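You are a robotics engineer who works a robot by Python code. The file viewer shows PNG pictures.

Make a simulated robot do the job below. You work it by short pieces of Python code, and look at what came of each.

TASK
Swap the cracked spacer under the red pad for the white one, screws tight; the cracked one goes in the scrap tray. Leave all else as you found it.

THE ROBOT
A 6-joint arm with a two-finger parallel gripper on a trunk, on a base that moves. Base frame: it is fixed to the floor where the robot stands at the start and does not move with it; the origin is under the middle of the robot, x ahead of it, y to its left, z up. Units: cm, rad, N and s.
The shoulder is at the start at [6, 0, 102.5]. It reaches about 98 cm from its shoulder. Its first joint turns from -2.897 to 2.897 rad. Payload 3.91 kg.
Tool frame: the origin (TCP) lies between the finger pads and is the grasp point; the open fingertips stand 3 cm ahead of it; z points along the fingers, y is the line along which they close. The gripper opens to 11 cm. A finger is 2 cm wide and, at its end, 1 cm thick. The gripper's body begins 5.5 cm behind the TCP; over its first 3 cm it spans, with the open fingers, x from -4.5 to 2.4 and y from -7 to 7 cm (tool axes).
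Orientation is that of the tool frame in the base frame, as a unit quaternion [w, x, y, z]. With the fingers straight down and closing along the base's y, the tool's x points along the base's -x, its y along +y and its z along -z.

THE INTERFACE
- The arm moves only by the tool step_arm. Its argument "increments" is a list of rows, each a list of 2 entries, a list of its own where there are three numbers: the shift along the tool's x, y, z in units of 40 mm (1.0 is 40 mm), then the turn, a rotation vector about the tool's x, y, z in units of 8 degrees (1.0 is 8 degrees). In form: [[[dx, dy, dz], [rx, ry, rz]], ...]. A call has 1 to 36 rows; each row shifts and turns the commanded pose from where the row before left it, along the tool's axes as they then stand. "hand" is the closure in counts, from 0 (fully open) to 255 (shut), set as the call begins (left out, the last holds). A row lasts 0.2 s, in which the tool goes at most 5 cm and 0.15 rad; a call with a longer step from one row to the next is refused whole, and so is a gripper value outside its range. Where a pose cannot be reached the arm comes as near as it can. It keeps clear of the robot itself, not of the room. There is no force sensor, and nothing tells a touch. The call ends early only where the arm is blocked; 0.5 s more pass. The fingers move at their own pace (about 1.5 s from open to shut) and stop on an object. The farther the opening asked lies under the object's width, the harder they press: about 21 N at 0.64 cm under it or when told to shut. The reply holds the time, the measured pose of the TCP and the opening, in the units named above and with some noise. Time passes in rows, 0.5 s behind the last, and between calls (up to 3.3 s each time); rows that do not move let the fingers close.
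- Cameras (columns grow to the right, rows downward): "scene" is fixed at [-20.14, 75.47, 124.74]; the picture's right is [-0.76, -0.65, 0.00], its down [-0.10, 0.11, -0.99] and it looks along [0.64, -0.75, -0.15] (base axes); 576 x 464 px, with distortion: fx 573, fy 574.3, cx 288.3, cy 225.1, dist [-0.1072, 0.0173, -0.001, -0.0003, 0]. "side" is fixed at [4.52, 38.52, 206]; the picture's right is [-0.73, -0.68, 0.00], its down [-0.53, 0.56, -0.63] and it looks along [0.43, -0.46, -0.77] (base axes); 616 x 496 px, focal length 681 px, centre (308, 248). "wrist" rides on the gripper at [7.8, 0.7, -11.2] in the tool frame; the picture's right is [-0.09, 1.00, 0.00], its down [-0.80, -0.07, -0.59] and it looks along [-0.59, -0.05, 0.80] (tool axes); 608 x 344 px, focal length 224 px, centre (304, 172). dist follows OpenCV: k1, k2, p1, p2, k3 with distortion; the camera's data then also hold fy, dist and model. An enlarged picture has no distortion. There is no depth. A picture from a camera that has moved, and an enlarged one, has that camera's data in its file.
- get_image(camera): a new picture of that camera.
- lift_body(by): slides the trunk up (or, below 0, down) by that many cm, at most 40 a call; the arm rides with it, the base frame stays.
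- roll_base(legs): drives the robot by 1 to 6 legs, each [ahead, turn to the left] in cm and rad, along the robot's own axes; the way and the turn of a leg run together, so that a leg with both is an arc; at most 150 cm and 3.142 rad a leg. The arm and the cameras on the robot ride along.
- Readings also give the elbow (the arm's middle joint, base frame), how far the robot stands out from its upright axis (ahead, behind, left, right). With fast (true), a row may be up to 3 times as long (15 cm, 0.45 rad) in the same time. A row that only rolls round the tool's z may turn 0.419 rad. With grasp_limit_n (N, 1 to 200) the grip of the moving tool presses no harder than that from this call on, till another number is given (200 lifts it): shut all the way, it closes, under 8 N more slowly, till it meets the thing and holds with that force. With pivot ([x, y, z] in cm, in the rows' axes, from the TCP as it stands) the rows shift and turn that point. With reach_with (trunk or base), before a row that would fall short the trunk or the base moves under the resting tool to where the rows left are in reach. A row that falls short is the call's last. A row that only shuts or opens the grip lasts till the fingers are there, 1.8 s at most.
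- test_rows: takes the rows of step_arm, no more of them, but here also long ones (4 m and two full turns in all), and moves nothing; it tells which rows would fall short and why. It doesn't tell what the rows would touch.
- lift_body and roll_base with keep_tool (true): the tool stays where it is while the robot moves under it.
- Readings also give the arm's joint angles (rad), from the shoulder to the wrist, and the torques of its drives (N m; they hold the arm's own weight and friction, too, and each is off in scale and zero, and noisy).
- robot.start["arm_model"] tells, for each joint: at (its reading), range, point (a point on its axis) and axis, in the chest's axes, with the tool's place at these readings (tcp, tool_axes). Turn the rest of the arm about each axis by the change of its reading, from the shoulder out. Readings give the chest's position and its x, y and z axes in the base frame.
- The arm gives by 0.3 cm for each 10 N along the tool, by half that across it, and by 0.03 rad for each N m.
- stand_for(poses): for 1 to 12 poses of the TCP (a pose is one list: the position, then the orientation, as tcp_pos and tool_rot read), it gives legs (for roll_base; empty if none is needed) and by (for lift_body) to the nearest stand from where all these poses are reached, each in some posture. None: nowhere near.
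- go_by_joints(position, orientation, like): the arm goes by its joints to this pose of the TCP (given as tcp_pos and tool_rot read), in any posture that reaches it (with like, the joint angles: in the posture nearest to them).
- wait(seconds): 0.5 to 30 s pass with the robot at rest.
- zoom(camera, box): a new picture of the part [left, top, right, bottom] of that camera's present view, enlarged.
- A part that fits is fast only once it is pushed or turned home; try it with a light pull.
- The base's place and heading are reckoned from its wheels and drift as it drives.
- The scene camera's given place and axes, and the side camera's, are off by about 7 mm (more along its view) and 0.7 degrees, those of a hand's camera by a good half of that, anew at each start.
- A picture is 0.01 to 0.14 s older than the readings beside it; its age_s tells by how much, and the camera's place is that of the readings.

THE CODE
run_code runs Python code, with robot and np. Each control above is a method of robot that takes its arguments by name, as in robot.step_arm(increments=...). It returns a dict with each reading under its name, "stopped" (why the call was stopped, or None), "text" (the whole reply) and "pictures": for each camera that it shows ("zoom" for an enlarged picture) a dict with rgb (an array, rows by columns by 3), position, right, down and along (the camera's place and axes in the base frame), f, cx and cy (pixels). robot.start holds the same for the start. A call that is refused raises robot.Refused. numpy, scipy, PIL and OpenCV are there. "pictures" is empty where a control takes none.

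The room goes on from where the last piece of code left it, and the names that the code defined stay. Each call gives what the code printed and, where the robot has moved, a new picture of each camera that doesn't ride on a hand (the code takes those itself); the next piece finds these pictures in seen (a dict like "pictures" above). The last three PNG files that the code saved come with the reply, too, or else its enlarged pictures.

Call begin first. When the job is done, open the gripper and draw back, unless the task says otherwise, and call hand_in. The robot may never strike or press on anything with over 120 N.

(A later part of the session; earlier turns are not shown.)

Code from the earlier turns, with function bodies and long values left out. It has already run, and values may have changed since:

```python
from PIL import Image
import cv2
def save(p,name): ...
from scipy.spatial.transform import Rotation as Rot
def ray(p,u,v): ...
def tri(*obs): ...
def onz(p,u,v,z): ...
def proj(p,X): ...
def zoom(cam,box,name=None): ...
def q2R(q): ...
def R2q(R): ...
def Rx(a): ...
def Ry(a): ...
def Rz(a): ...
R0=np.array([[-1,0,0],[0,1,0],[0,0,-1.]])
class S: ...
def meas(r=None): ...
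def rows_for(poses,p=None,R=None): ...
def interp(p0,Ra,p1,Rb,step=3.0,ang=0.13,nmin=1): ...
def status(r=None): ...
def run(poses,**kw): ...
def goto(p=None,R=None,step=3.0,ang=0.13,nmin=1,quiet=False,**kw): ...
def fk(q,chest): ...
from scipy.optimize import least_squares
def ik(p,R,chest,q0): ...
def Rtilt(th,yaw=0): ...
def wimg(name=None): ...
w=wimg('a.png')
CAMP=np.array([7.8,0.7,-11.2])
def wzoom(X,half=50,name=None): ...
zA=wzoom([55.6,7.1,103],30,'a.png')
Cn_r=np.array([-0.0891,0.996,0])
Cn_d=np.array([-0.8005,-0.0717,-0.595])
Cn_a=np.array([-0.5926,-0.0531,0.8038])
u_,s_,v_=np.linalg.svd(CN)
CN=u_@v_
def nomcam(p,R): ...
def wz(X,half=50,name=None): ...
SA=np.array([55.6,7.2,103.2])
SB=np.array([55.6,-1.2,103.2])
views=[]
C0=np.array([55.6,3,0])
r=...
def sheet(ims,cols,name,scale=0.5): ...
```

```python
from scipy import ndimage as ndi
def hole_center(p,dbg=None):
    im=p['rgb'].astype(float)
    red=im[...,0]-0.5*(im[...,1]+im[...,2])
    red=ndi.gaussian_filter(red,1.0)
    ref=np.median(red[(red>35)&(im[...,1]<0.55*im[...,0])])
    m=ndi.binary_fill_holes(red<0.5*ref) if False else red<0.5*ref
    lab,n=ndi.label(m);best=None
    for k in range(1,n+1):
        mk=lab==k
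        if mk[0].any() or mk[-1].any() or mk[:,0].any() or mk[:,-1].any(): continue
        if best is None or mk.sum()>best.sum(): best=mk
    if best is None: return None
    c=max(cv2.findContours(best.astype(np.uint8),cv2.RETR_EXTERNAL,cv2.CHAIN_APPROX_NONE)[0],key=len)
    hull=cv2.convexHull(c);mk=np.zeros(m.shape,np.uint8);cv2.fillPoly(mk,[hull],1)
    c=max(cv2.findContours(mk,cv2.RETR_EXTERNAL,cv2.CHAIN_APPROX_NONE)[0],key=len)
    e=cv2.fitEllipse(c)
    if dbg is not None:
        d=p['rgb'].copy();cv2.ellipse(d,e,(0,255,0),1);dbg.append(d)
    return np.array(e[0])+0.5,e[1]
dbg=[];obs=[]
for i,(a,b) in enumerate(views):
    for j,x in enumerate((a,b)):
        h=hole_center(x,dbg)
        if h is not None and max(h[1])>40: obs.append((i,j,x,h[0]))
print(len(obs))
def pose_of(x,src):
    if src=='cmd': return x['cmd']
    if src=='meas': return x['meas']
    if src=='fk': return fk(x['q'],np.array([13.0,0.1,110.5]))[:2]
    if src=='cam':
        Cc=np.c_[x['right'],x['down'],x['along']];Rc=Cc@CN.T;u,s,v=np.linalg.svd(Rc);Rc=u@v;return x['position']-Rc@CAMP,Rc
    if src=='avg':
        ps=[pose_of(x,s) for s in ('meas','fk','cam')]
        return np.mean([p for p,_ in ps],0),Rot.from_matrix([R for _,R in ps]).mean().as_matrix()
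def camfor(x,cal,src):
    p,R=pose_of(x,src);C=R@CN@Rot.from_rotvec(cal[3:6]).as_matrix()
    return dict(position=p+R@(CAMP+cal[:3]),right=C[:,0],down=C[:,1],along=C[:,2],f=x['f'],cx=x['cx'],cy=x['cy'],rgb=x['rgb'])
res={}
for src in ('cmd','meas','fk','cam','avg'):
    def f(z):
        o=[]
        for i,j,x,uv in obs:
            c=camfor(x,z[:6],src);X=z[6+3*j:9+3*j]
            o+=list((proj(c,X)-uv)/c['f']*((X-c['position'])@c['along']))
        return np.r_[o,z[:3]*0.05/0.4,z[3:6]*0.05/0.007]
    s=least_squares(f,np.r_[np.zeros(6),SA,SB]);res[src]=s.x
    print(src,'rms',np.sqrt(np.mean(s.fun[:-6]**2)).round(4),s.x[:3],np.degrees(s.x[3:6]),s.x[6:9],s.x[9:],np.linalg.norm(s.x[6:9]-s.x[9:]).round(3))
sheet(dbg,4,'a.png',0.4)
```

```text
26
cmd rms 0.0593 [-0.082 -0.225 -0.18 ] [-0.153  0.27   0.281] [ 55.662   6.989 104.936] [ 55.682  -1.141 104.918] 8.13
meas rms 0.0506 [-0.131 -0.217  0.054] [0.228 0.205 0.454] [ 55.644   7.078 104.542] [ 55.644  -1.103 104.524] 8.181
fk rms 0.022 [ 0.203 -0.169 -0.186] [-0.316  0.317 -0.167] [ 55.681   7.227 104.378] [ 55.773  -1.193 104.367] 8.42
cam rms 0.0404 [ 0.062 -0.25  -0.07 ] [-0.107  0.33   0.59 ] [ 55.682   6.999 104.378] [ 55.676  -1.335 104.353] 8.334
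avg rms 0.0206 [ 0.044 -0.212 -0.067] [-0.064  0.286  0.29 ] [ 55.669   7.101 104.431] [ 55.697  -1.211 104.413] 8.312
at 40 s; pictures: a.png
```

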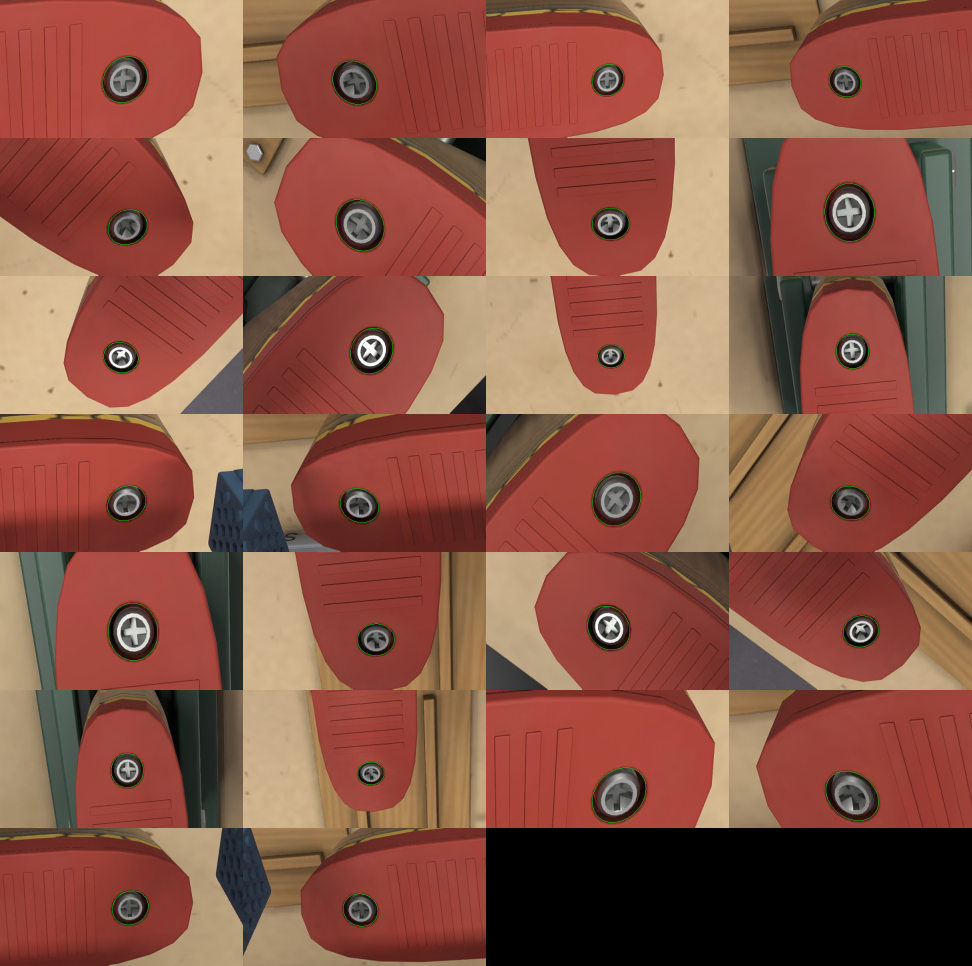

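```python
goto([55,0,116],R0,quiet=True)
goto([56,-29,112],R0,quiet=True)
views2=[]
W0=np.array([58,-30.5,81.5])
for yaw,z,off,tilt in [(0,90,3,0),(0,97,0,0),(-50,90,2,0),(-100,90,2,0),(-150,91,1,0),(-90,92,5,-25),(0,90,-1,0),(0,92,6,-25),(0,91,-2,15),(50,90,2,0),(90,91,1,0)]:
    R=Rz(yaw)@Ry(tilt)@R0
    p=np.array([W0[0],W0[1],0])+Rz(yaw)@np.array([off,0,z])
    goto(p,R,quiet=True); r=robot.wait(seconds=0.5);S.last=r
    views2.append(wz(W0,120))
goto([58,-29,97],R0)
sheet([v['rgb'] for v in views2],3,'a.png',0.6)
save(views2[0],'b.png')
```

```text
t 72.7 p [ 58.18 -28.9   97.08] err [0.18 0.1  0.08] rerr deg [-0.229 -0.     0.344] w 11.01 q [0.637, 0.494, 0.0, 1.963, -0.005, 0.682, -0.637] stop None
at 73 s; pictures: scene, side, a.png, b.png
```

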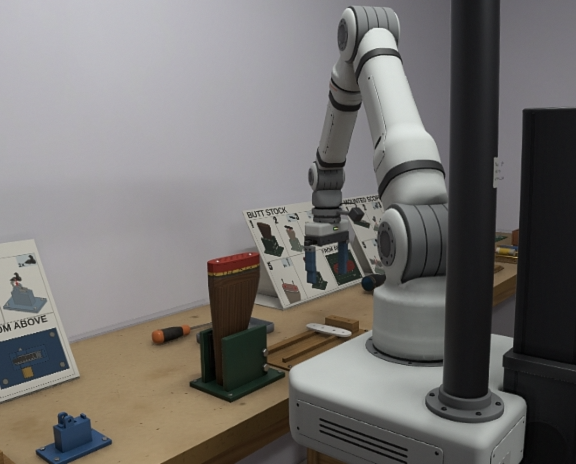

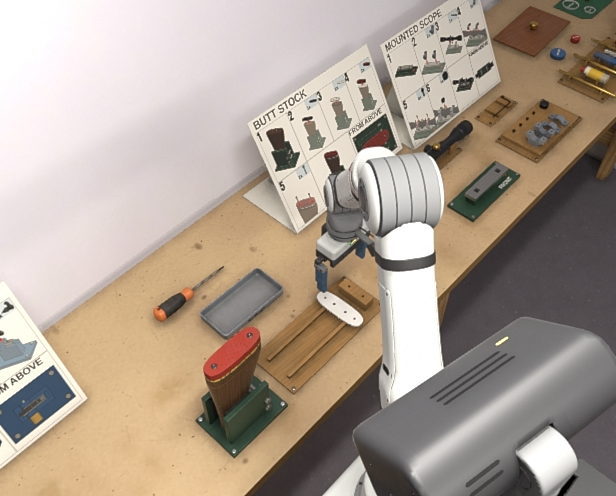

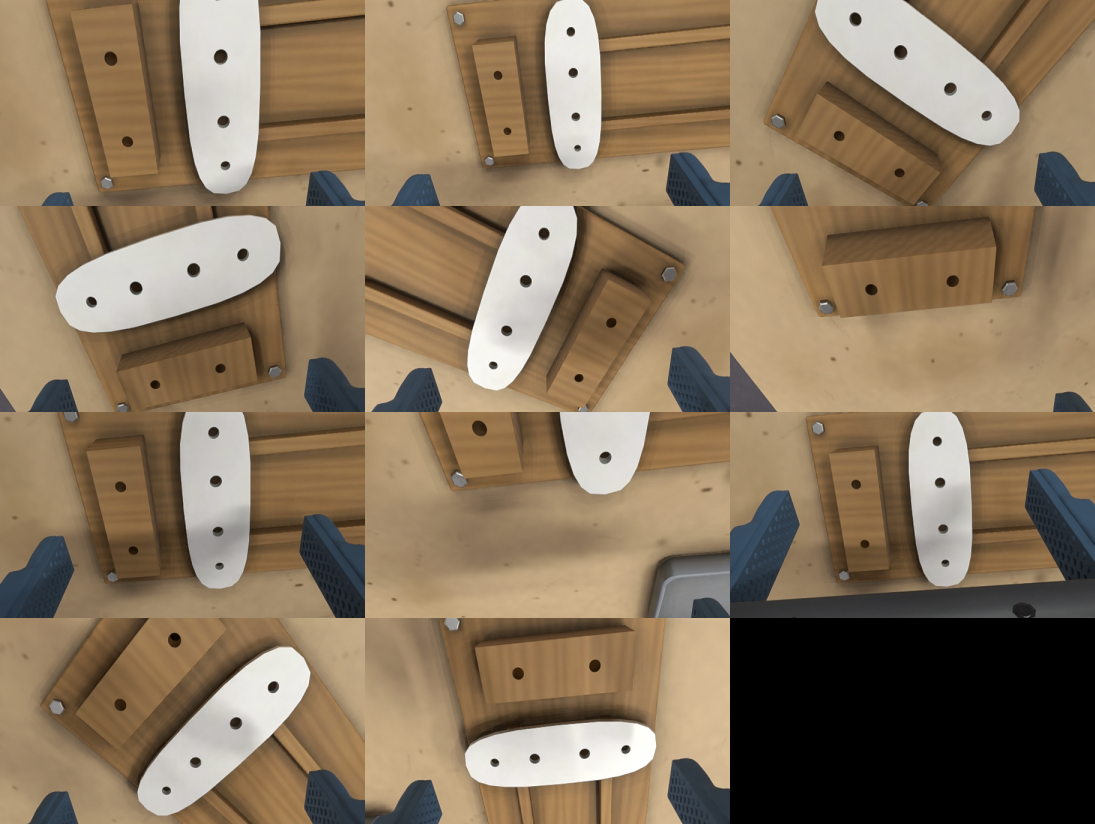

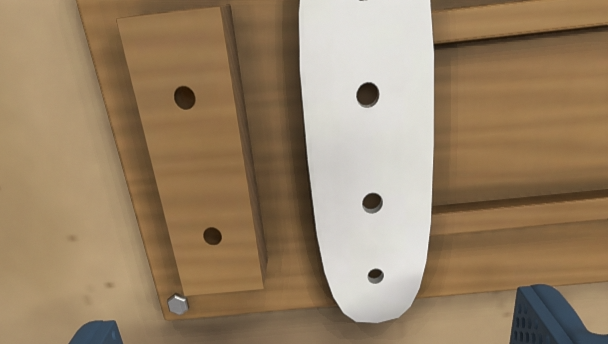

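```python
cal=res['fk'][:6]
c1=camfor(views2[1],cal,'fk');c3=camfor(views2[3],cal,'fk')
p1=[(571,31),(573,72),(576,117),(577,148),(498,75),(507,131)];p3=[(91,301),(136,288),(193,270),(243,254),(155,384),(220,368)]
P2=[]
for a,b in zip(p1,p3):
    X,e=tri((c1,(a[0]-365)/.6,a[1]/.6),(c3,b[0]/.6,(b[1]-206)/.6));print(X,e);P2.append(X)
def dark_center(c,X,rad=0.55,frac=0.8):
    uv=proj(c,X);d=(X-c['position'])@c['along'];r=rad*c['f']/d
    H,W=c['rgb'].shape[:2]
    if not(r<uv[0]<W-r and r<uv[1]<H-r): return None
    g=c['rgb'].astype(float).mean(2);yy,xx=np.mgrid[:H,:W];rr=np.hypot(xx+.5-uv[0],yy+.5-uv[1])
    bg=np.median(g[(rr>r*0.8)&(rr<r)]);m=(g<bg*frac)&(rr<r)
    lab,n=ndi.label(m)
    if n==0: return None
    k=np.argmax(np.bincount(lab.ravel())[1:])+1;m=ndi.binary_fill_holes(lab==k)
    return np.array([xx[m].mean()+.5,yy[m].mean()+.5])
obs2=[]
for i,v in enumerate(views2):
    c=camfor(v,cal,'fk')
    for j,X in enumerate(P2):
        h=dark_center(c,X,frac=0.8 if j<4 else 0.7)
        if h is not None: obs2.append((i,j+2,v,h))
allobs=obs+obs2
for src in ('cmd','fk','avg'):
    pc={id(x):pose_of(x,src) for _,_,x,_ in allobs}
    def f(z):
        o=[];Cc=CN@Rot.from_rotvec(z[3:6]).as_matrix()
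        for i,j,x,uv in allobs:
            p,R=pc[id(x)];X=z[6+3*j:9+3*j];d=(R@Cc).T@(X-p-R@(CAMP+z[:3]))
            o+=[d[0]-d[2]*(uv[0]-x['cx'])/x['f'],d[1]-d[2]*(uv[1]-x['cy'])/x['f']]
        return np.r_[o,z[:3]*0.03/0.4,z[3:6]*0.03/0.007]
    s=least_squares(f,np.r_[np.zeros(6),SA,SB,np.ravel(P2)],loss='soft_l1',f_scale=0.05);res[src]=s.x
    print(src,'rms',np.sqrt(np.mean(s.fun[:-6]**2)).round(4),s.x[:3],np.degrees(s.x[3:6]));print(s.x[6:].reshape(-1,3))
```

```text
[ 53.373 -28.615  82.023] [0.0, 0.0]
[ 55.992 -28.598  81.987] [0.01, 0.01]
[ 59.212 -28.492  82.182] [0.01, 0.01]
[ 61.891 -28.476  81.916] [0.02, 0.02]
[ 55.47  -33.865  83.176] [0.01, 0.01]
[ 59.498 -33.862  83.147] [0.01, 0.01]
cmd rms 0.0541 [ 0.091 -0.163 -0.207] [-0.162  0.301 -0.372]
[[ 55.616   7.099 104.536]
 [ 55.724  -1.234 104.513]
 [ 53.316 -28.651  82.392]
 [ 55.87  -28.577  82.377]
 [ 59.03  -28.498  82.357]
 [ 61.596 -28.427  82.32 ]
 [ 55.363 -33.763  83.474]
 [ 59.311 -33.721  83.441]]
fk rms 0.037 [ 0.207 -0.277 -0.123] [-0.402  0.462  0.328]
[[ 55.706   7.202 104.427]
 [ 55.74   -1.177 104.41 ]
 [ 53.446 -28.583  82.264]
 [ 56.032 -28.537  82.266]
 [ 59.215 -28.48   82.258]
 [ 61.801 -28.433  82.24 ]
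 [ 55.473 -33.767  83.316]
 [ 59.454 -33.76   83.298]]
avg rms 0.0267 [ 0.043 -0.245 -0.212] [-0.193  0.38   0.292]
[[ 55.665   7.075 104.702]
 [ 55.697  -1.187 104.689]
 [ 53.463 -28.678  82.536]
 [ 56.009 -28.634  82.531]
 [ 59.153 -28.577  82.525]
 [ 61.71  -28.536  82.524]
 [ 55.46  -33.802  83.621]
 [ 59.392 -33.792  83.618]]
at 73 s; pictures: none, as the robot has not moved
```

```python
cal=res['fk'][:6]
goto([60,-25,104],R0,quiet=True)
goto([82,-10,98],R0,quiet=True)
v3=[]
for p,R in [([86,-9,92],R0),([82,-9,88],R0),([85,-10,90],Rz(90)@R0)]:
    goto(p,R);S.last=robot.wait(seconds=0.5)
    v3.append(wz([86.3,-9.5,80],150))
for v,n in zip(v3,'abc'): save(v,n+'.png')
tipv=wz([86.3,-19,79.5],30)
```

```text
t 77.3 p [86.03 -8.91 92.  ] err [0.03 0.09 0.  ] rerr deg [-0.    -0.115  0.458] w 11.01 q [0.134, 0.96, 0.0, 1.215, 0.0, 0.967, -0.14] stop None
t 78.6 p [82.1  -8.87 88.08] err [0.1  0.13 0.08] rerr deg [-0.    -0.229  0.229] w 11.01 q [0.143, 0.929, 0.0, 1.407, 0.002, 0.803, -0.15] stop None
t 82.0 p [85.18 -9.82 90.  ] err [0.18 0.18 0.  ] rerr deg [-0.162 -0.     0.   ] w 11.01 q [0.148, 0.97, 0.0, 1.251, -0.005, 0.92, -1.717] stop None
at 82 s; pictures: scene, side, a.png, b.png, c.png
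```

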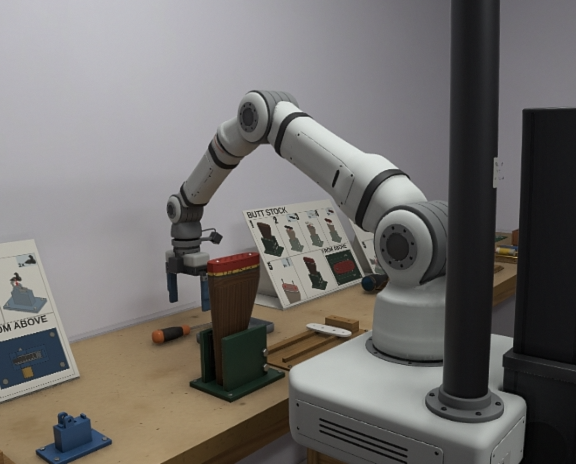

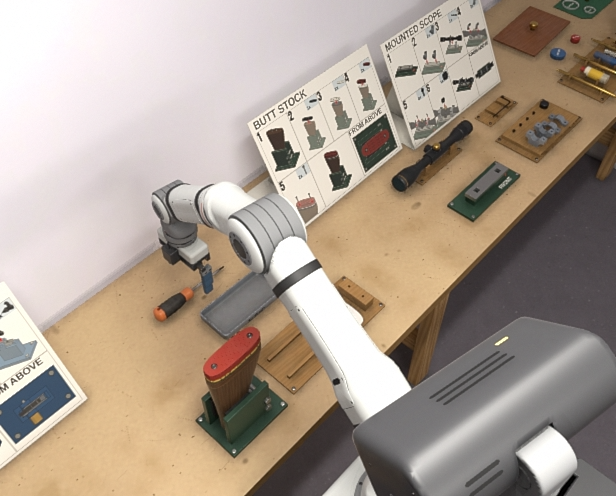

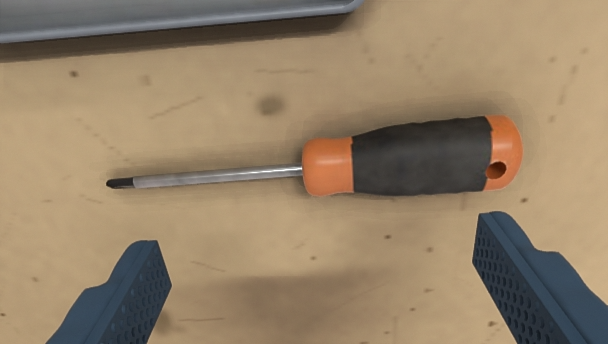

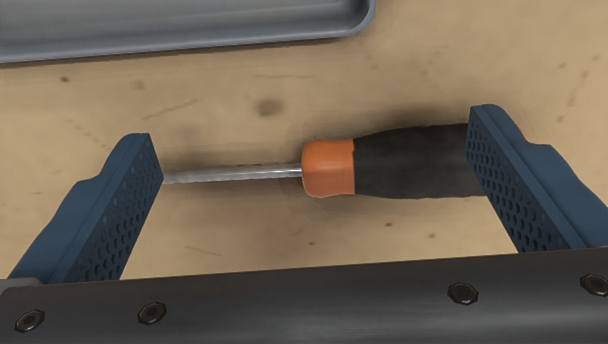

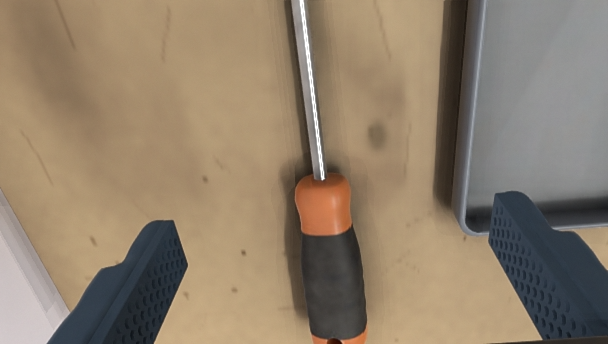

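```python
c=[camfor(v,cal,'fk') for v in v3]
print('spot',tri((c[0],270,104),(c[1],268,107),(c[2],376,134)))
print('speck',tri((c[0],388,237),(c[1],394,228),(c[2],244,252)))
print('speck',tri((c[0],313,258),(c[1],311,243),(c[2],205,179)))
print('neck',tri((c[0],303,170),(c[1],302,171),(c[2],319,179)))
ct=camfor(tipv,cal,'fk');save(tipv,'a.png')
for z in (80.3,80.6):
    print(z,[onz(c[0],*u,z) for u in [(107,184),(303,170),(522,151),(440,120),(440,194),(330,138),(330,196),(353,138),(353,192),(495,116),(495,190)]])
zoom('wrist',[200,0,420,124],'b.png')
zoom('side',[140,250,243,333],'c.png')
```

```text
spot (array([ 82.979, -10.853,  79.843]), [0.03, 0.07, 0.08])
speck (array([90.521, -5.017, 80.137]), [0.11, 0.17, 0.08])
speck (array([91.535, -9.489, 80.008]), [0.07, 0.12, 0.09])
neck (array([85.802, -9.5  , 81.244]), [0.06, 0.12, 0.12])
80.3 [array([ 86.048, -19.884,  80.3  ]), array([86.184, -9.589, 80.3  ]), array([86.159,  1.528, 80.3  ]), array([84.304, -2.739, 80.3  ]), array([88.106, -2.417, 80.3  ]), array([84.699, -8.103, 80.3  ]), array([87.712, -8.287, 80.3  ]), array([84.795, -6.969, 80.3  ]), array([87.594, -7.053, 80.3  ]), array([84.343, -0.103, 80.3  ]), array([88.132,  0.491, 80.3  ])]
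80.6 [array([ 85.943, -19.737,  80.6  ]), array([86.076, -9.576, 80.6  ]), array([86.052,  1.397, 80.6  ]), array([84.221, -2.815, 80.6  ]), array([87.973, -2.496, 80.6  ]), array([84.611, -8.109, 80.6  ]), array([87.585, -8.29 , 80.6  ]), array([84.706, -6.989, 80.6  ]), array([87.468, -7.073, 80.6  ]), array([84.259, -0.213, 80.6  ]), array([87.999,  0.373, 80.6  ])]
at 82 s; pictures: a.png, b.png, c.png
```

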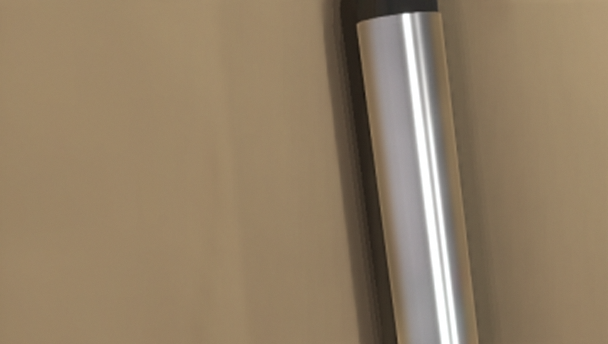

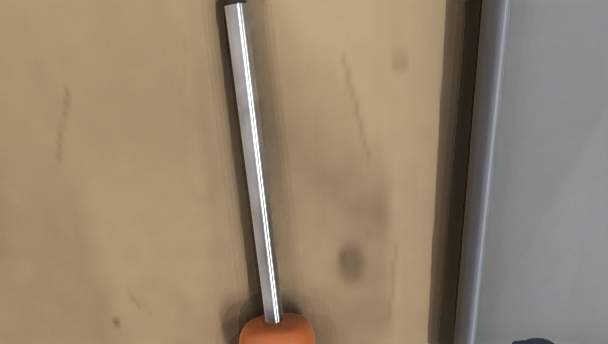

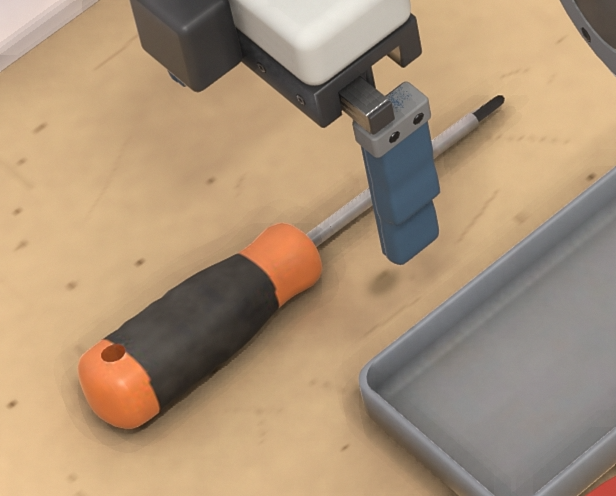

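```python
goto([85.7,-19,87],Rz(90)@R0);S.last=robot.wait(seconds=0.5)
t1=wz([85.8,-18.8,81.3],22,'a.png')
goto([85.7,-4,88],Rz(90)@R0);S.last=robot.wait(seconds=0.5)
t2=wz([85.8,-4,81.5],130,'b.png')
goto([90,-4,88],R0);S.last=robot.wait(seconds=0.5)
t3=wz([85.8,-4,81.5],80,'c.png')
```

```text
t 83.7 p [ 85.76 -18.74  86.78] err [ 0.06  0.26 -0.22] rerr deg [-0.081 -0.081  0.   ] w 11.01 q [0.274, 1.086, 0.0, 1.107, -0.003, 0.949, -1.841] stop None
t 85.8 p [85.67 -3.97 87.93] err [-0.03  0.03 -0.07] rerr deg [-0.243 -0.081  0.   ] w 11.01 q [0.058, 1.002, 0.0, 1.253, -0.007, 0.885, -1.621] stop None
t 89.2 p [89.93 -4.   87.89] err [-0.07  0.   -0.11] rerr deg [-0.115  0.115  0.   ] w 11.01 q [0.054, 1.121, 0.0, 1.0, -0.002, 1.025, -0.056] stop None
at 90 s; pictures: scene, side, a.png, b.png, c.png
```

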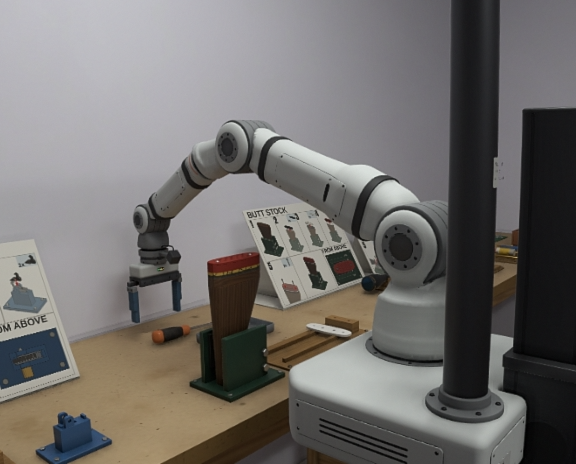

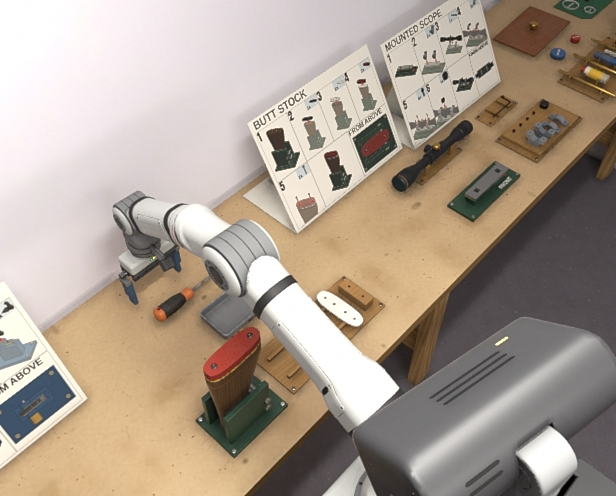

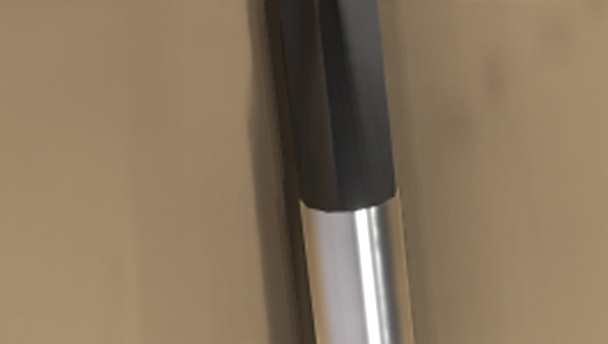

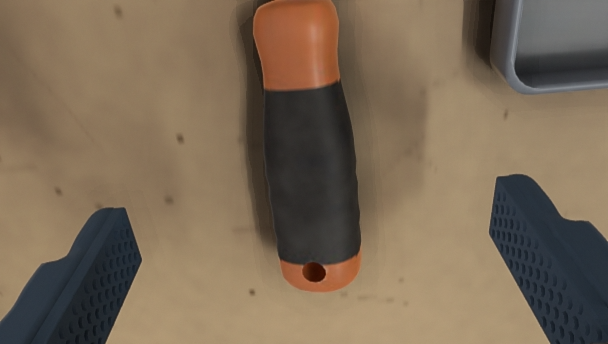

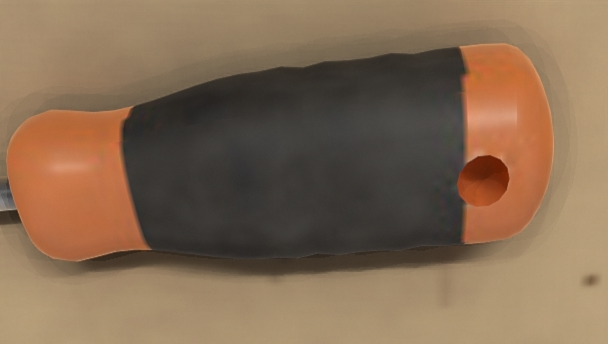

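```python
def rectify(c,z,x0,x1,y0,y1,s=40):
    # picture: up=+x, left=+y
    xs=np.arange(x1,x0,-1/s);ys=np.arange(y1,y0,-1/s)
    X,Y=np.meshgrid(xs,ys,indexing='ij');D=np.stack([X,Y,np.full_like(X,z)],-1)-c['position']
    zz=D@c['along'];u=c['cx']+c['f']*(D@c['right'])/zz-.5;v=c['cy']+c['f']*(D@c['down'])/zz-.5
    return cv2.remap(c['rgb'],u.astype(np.float32),v.astype(np.float32),cv2.INTER_CUBIC)
def grid(im,x1,y1,s,step=1.0,col=(0,255,255)):
    im=im.copy();ov=im.copy()
    for x in np.arange(np.floor(x1/step)*step,x1-im.shape[0]/s,-step):
        r=int(round((x1-x)*s));cv2.line(ov,(0,r),(im.shape[1],r),col,1);cv2.putText(im,'%g'%round(x,2),(2,r-2),0,0.35,(255,255,255),1)
    for y in np.arange(np.floor(y1/step)*step,y1-im.shape[1]/s,-step):
        k=int(round((y1-y)*s));cv2.line(ov,(k,0),(k,im.shape[0]),col,1);cv2.putText(im,'%g'%round(y,2),(k+2,10),0,0.35,(255,255,255),1)
    return cv2.addWeighted(im,0.75,ov,0.25,0)
ims=[grid(rectify(camfor(v,cal,'fk'),81.6,83,89,-21,3,40),89,3,40) for v in (v3[0],t2,t3,v3[2])]
sheet(ims,1,'a.png',1)
```

```text
at 90 s; pictures: a.png
```

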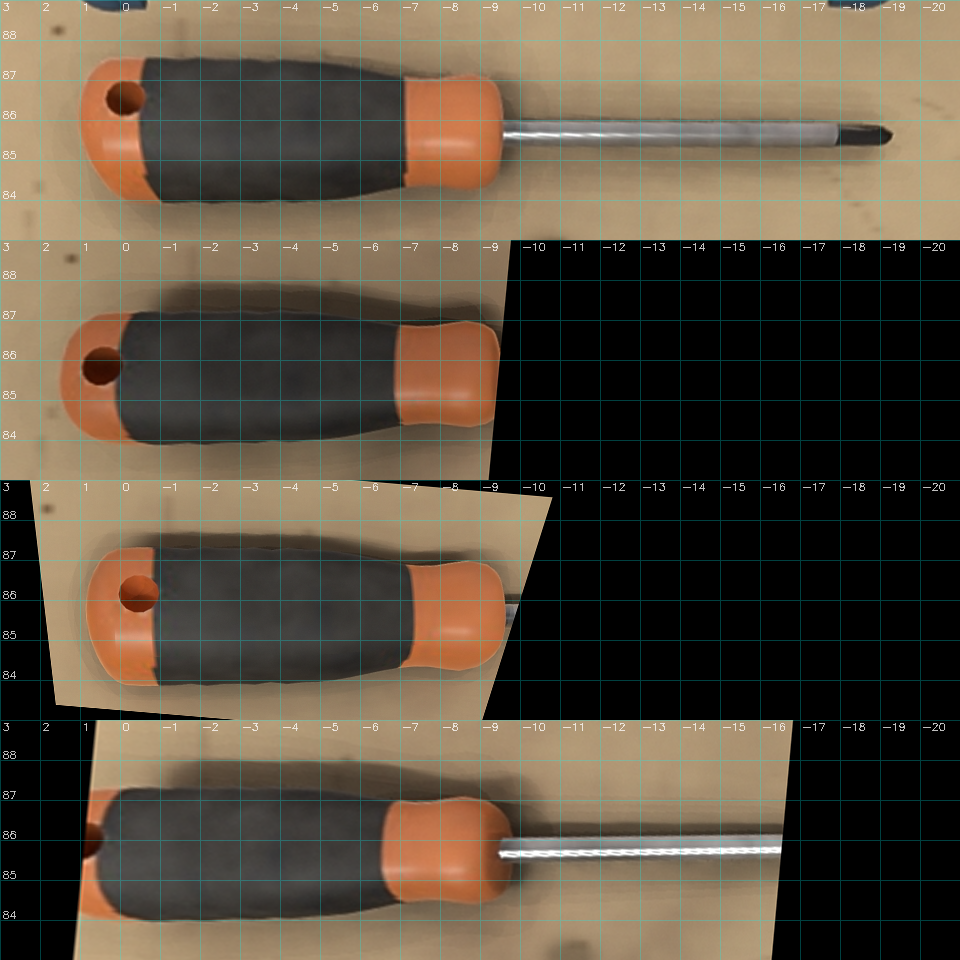

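```python
goto([80,-2,100],R0,quiet=True)
goto([76,4,100],R0);S.last=robot.wait(seconds=0.5)
k1=wz([80,22,80],200,'a.png')
def Rtilt(th,yaw=0):
    th=np.radians(th);z=np.array([0,-np.cos(th),-np.sin(th)]);x=np.array([0,-np.sin(th),np.cos(th)])
    return Rz(yaw)@np.c_[x,np.cross(z,x),z]
ch=np.array(S.last['chest position'])
for th in (45,50,55):
    q,e=ik(np.array([85.6,-2.3,83.2]),Rtilt(th),ch,[0,1,0,.8,-1,1.3,-1]);pts=fk(q,ch)[2];print(th,q,round(e,2),'elbow',pts[3],'wrist',pts[5])
print(onz(seen['side'],87,399,78.3))
```

```text
t 92.4 p [75.96  4.04 99.95] err [-0.04  0.04 -0.05] rerr deg [-0.     0.115  0.458] w 11.01 q [-0.07, 0.613, 0.0, 1.648, -0.003, 0.883, 0.066] stop None
45 [-0.18   1.215  0.     1.136 -0.866  1.151 -0.872] 0.0 elbow [ 57.106   7.011 121.026] wrist [85.6   12.196 97.696]
50 [-0.161  1.186  0.     1.161 -0.798  1.089 -0.919] 0.0 elbow [ 56.924   6.227 122.125] wrist [85.6   10.877 98.904]
55 [-0.14   1.161  0.     1.182 -0.724  1.031 -0.974] 0.0 elbow [ 56.742   5.393 123.098] wrist [85.6    9.458 99.993]
[81.943 22.342 78.3  ]
at 93 s; pictures: scene, side, a.png
```

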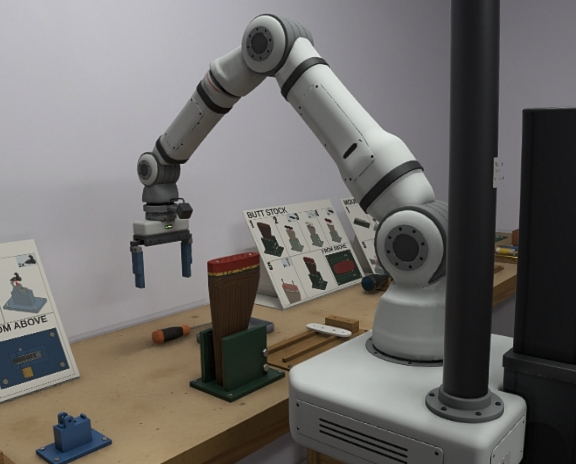

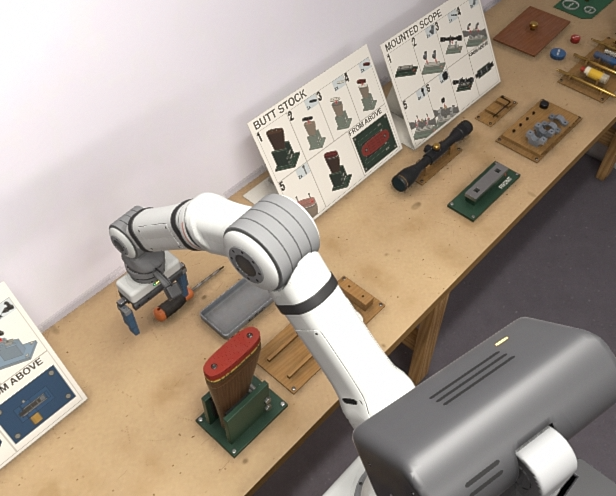

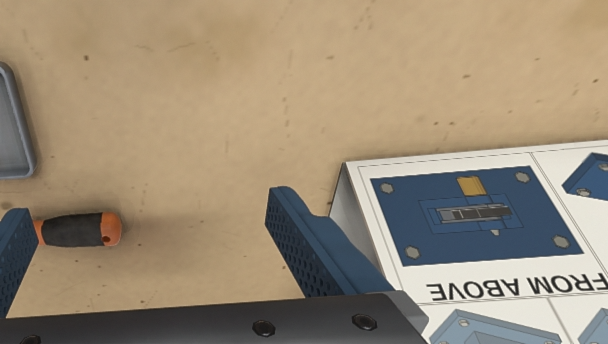

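```python
print(onz(camfor(k1,cal,'fk'),346,162,80.3))
goto([78,-4,100],R0,quiet=True)
fv={}
for h in (0,100,180,255):
    r=goto(hand=h,quiet=True);S.last=robot.wait(seconds=1.0);print(h,S.last['width'])
    fv[h]=(S.last['width'],zoom('wrist',[194,100,414,224]))
def toolcam(p,cal):
    C=CN@Rot.from_rotvec(cal[3:6]).as_matrix()
    return dict(position=CAMP+cal[:3],right=C[:,0],down=C[:,1],along=C[:,2],f=p['f'],cx=p['cx'],cy=p['cy'],rgb=p['rgb'])
def drawpts(im,c,pts,col=(255,0,0),closed=False):
    uv=np.array([proj(c,X)-.5 for X in pts])
    cv2.polylines(im,[np.round(uv*16).astype(np.int32)],closed,col,1,cv2.LINE_AA,4)
ims=[]
for h,(w,p) in fv.items():
    c=toolcam(p,cal);im=p['rgb'].copy()
    for s in (1,-1):
        drawpts(im,c,[[1,s*w/2,-3],[1,s*w/2,3],[-1,s*w/2,3],[-1,s*w/2,-3]])
    ims.append(im)
sheet(ims,2,'a.png',1)
zoom('scene',[110,215,230,312],'b.png')
```

```text
[81.204 22.456 80.3  ]
0 11.01
100 6.63
180 3.22
255 0.01
at 101 s; pictures: scene, side, a.png, b.png
```

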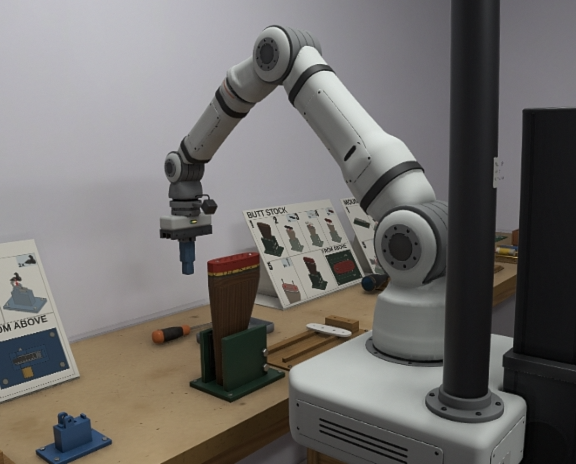

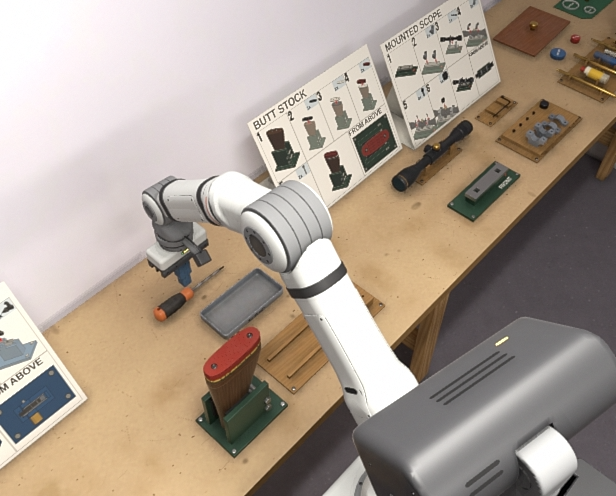

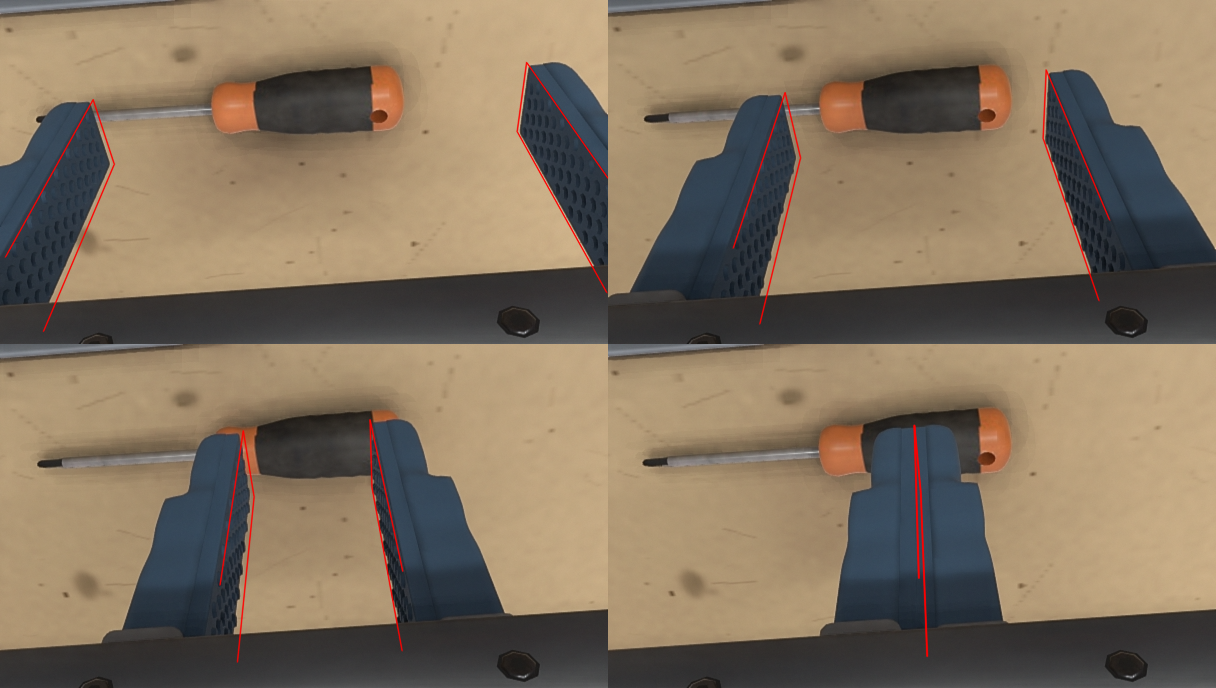

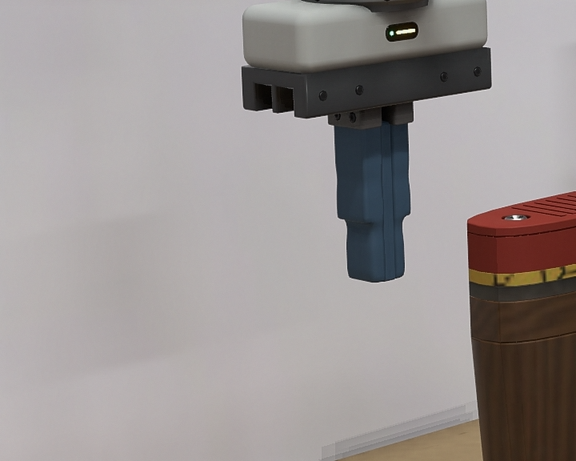

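```python
ref_scene=zoom('scene',[190,230,286,307]); ref_side=zoom('side',[185,315,285,395]); ref_sd=zoom('side',[140,250,243,333])
goto([84,-4,97],Rz(90)@R0,hand=100,quiet=True)
RG=Rtilt(50,0.6)
goto([85.62,-2.3,92],RG)
goto([85.62,-2.3,86.5],RG,step=1.5);S.last=robot.wait(seconds=0.5)
g=wz([85.7,-5,81.5],110)
def fkp(r=None):
    r=r or S.last
    return fk(r['joint angles'],np.array([13.0,0.1,110.5]))[:2]
c=camfor(g,cal,'fk');im=g['rgb'].copy()
p,R=fkp();print(p)
drawpts(im,c,[[85.62,1,81.55],[85.8,-19.3,81.55]],(0,255,0))
Image.fromarray(im).save('a.png')
zoom('scene',[110,270,230,367],'b.png')
```

```text
t 106.1 p [85.72 -2.34 91.96] err [ 0.1  -0.04 -0.04] rerr deg [-0.02  -0.263  0.099] w 6.69 q [-0.161, 1.028, 0.0, 1.22, -0.77, 1.15, -1.002] stop None
t 107.3 p [85.62 -2.27 86.52] err [0.   0.03 0.02] rerr deg [-0.021 -0.208  0.251] w 6.69 q [-0.161, 1.115, 0.0, 1.203, -0.792, 1.1, -0.948] stop None
[85.621 -2.242 86.593]
at 108 s; pictures: scene, side, a.png, b.png
```

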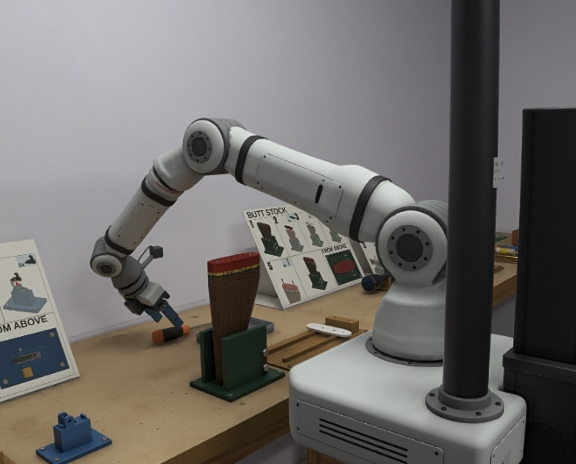

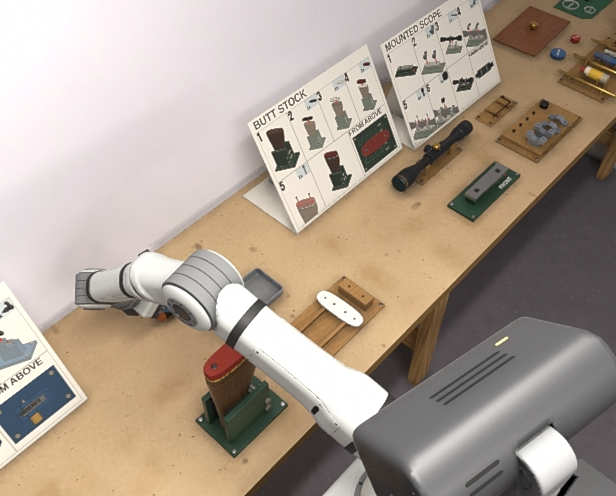

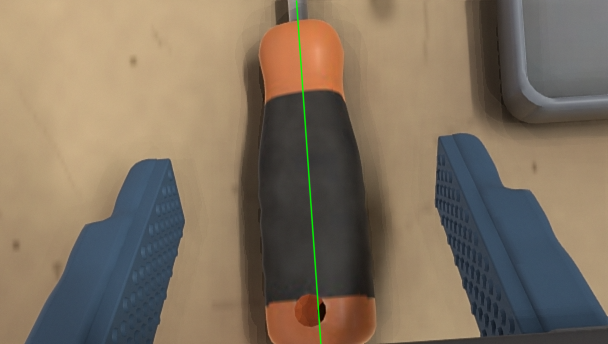

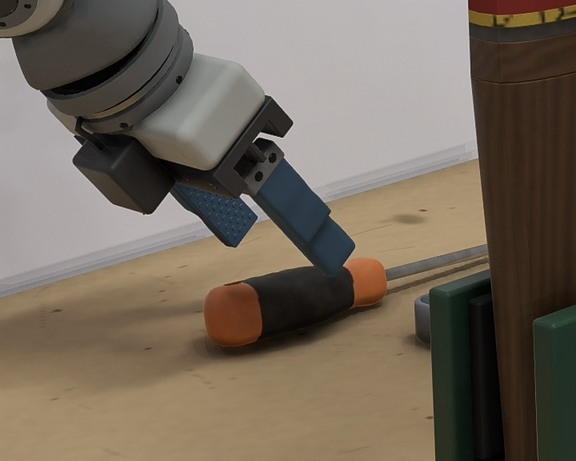

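```python
goto([85.62,-2.3,84.0],RG,step=1.0);print(S.last['joint torques'])
goto([85.62,-2.3,83.55],RG,step=0.5);print(S.last['joint torques'],fkp()[0])
goto([85.62,-2.3,83.25],RG,step=0.3);print(S.last['joint torques'],fkp()[0])
S.last=robot.wait(seconds=0.5);print(S.last['joint torques'],fkp()[0])
g2=wz([85.7,-5,81.5],110,'a.png')
zoom('scene',[140,305,204,357],'b.png')
```

```text
t 108.8 p [85.64 -2.25 83.99] err [ 0.02  0.05 -0.01] rerr deg [ 0.159 -0.082  0.12 ] w 6.69 q [-0.162, 1.161, 0.0, 1.187, -0.803, 1.08, -0.925] stop None
[-0.39, -31.54, -0.27, -4.78, -0.42, 0.47, -0.06]
t 109.2 p [85.56 -2.36 83.49] err [-0.06 -0.06 -0.06] rerr deg [ 0.132 -0.262  0.1  ] w 6.69 q [-0.162, 1.168, 0.0, 1.183, -0.805, 1.077, -0.92] stop None
[-0.03, -31.31, -0.26, -5.1, -0.41, 0.47, -0.07] [85.581 -2.204 83.663]
t 109.7 p [85.59 -2.26 83.11] err [-0.03  0.04 -0.14] rerr deg [ 0.235 -0.158  0.148] w 6.69 q [-0.162, 1.175, 0.0, 1.18, -0.805, 1.075, -0.918] stop None
[0.0, -31.0, -0.18, -5.04, -0.41, 0.49, -0.06] [85.543 -2.196 83.271]
[-0.02, -30.93, -0.29, -4.82, -0.35, 0.56, -0.12] [85.575 -2.177 83.255]
at 110 s; pictures: scene, side, a.png, b.png
```

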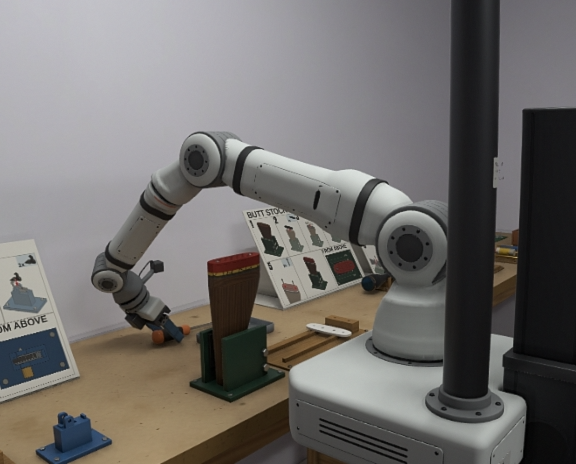

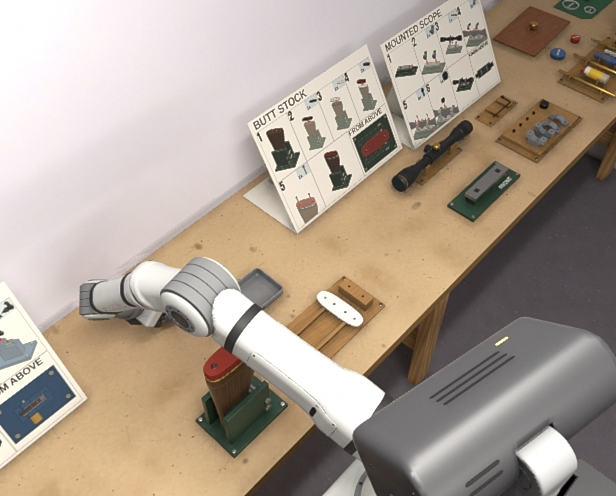

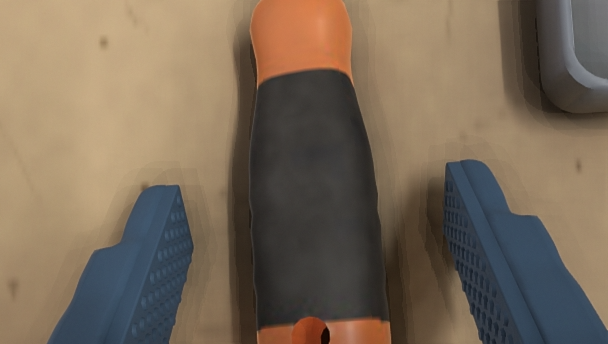

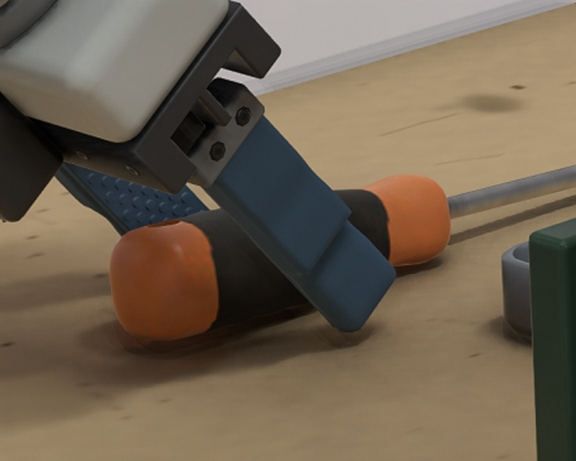

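```python
def grip(h,lim=None,n=1,wait=0.5):
    kw=dict(hand=h)
    if lim is not None: kw['grasp_limit_n']=lim
    r=run([(S.p,S.R)]*n,**kw)
    if wait: S.last=robot.wait(seconds=wait)
    print('width',S.last['width'],'tq',S.last['joint torques'])
PG=S.p.copy()
grip(165)
grip(255)
g3=wz([85.7,-5,81.5],110,'a.png')
goto([85.62,-2.3,86.5],RG,step=1.0);S.last=robot.wait(seconds=0.5)
zoom('scene',[130,285,226,362],'b.png')
wimg('c.png')
```

```text
width 3.84 tq [-0.02, -30.71, -0.28, -4.92, -0.36, 0.55, -0.1]
width 3.3 tq [-0.06, -30.72, -0.22, -4.96, -0.38, 0.52, -0.11]
t 114.2 p [85.64 -2.33 86.54] err [ 0.02 -0.03  0.04] rerr deg [ 0.235 -0.102  0.3  ] w 3.3 q [-0.161, 1.114, 0.0, 1.206, -0.791, 1.096, -0.948] stop None
at 115 s; pictures: scene, side, a.png, b.png, c.png
```

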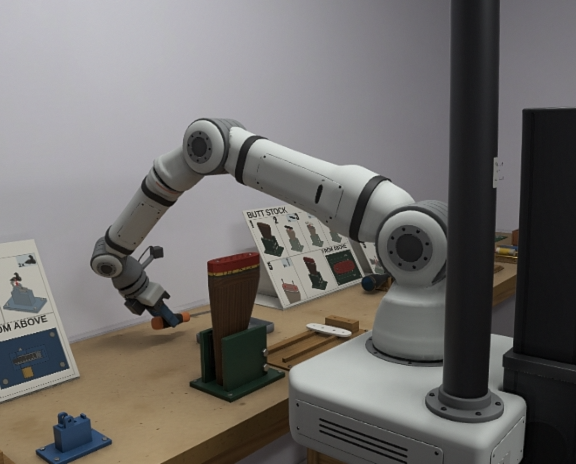

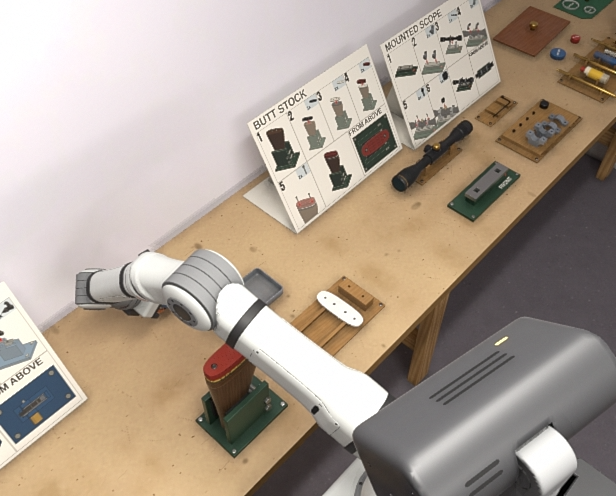

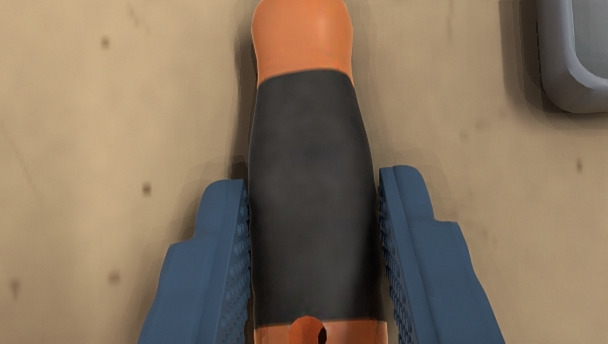

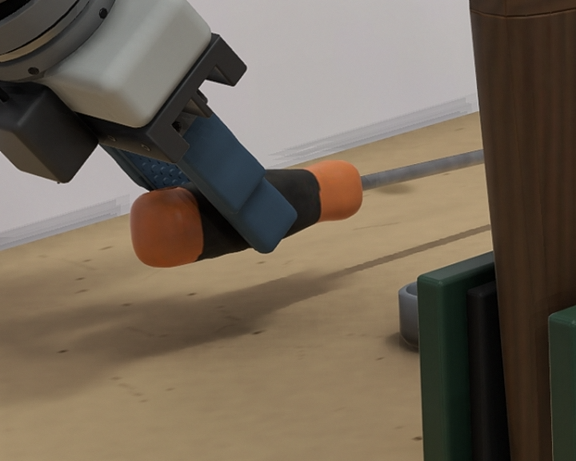

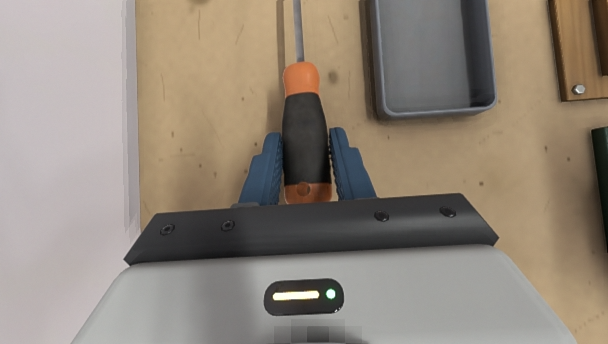

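```python
tipT=RG.T@(np.array([85.8,-19.3,81.5])-np.array([85.575,-2.18,83.25]));print(tipT)
cT=np.array([0,0,2.18])
goto([84,-4,98],RG,quiet=True)
goto([78,-10,112],Rz(90)@R0,quiet=True)
goto([62,-26,114],R0,quiet=True)
goto([58,-32,114],Rz(-90)@R0,quiet=True)
def Rpiv(a): return Rz(-90)@R0@Ry(-a)
R=Rpiv(50);print(R@(tipT-cT))
goto(np.array([57.5,-36.6,88])-R@tipT,R);S.last=robot.wait(seconds=0.5)
wimg('a.png');zoom('scene',[280,220,420,345],'b.png');zoom('side',[300,230,420,330],'c.png')
```

```text
[11.991 -0.046 12.346]
[ -0.046  -0.08  -15.72 ]
t 125.4 p [ 57.69 -34.98 105.06] err [ 0.144 -0.13  -0.061] rerr deg [ 0.167 -0.044  0.289] w 0.0 q [0.464, 0.386, 0.0, 2.131, -1.428, 0.759, 2.281] stop None
at 126 s; pictures: scene, side, a.png, b.png, c.png
```

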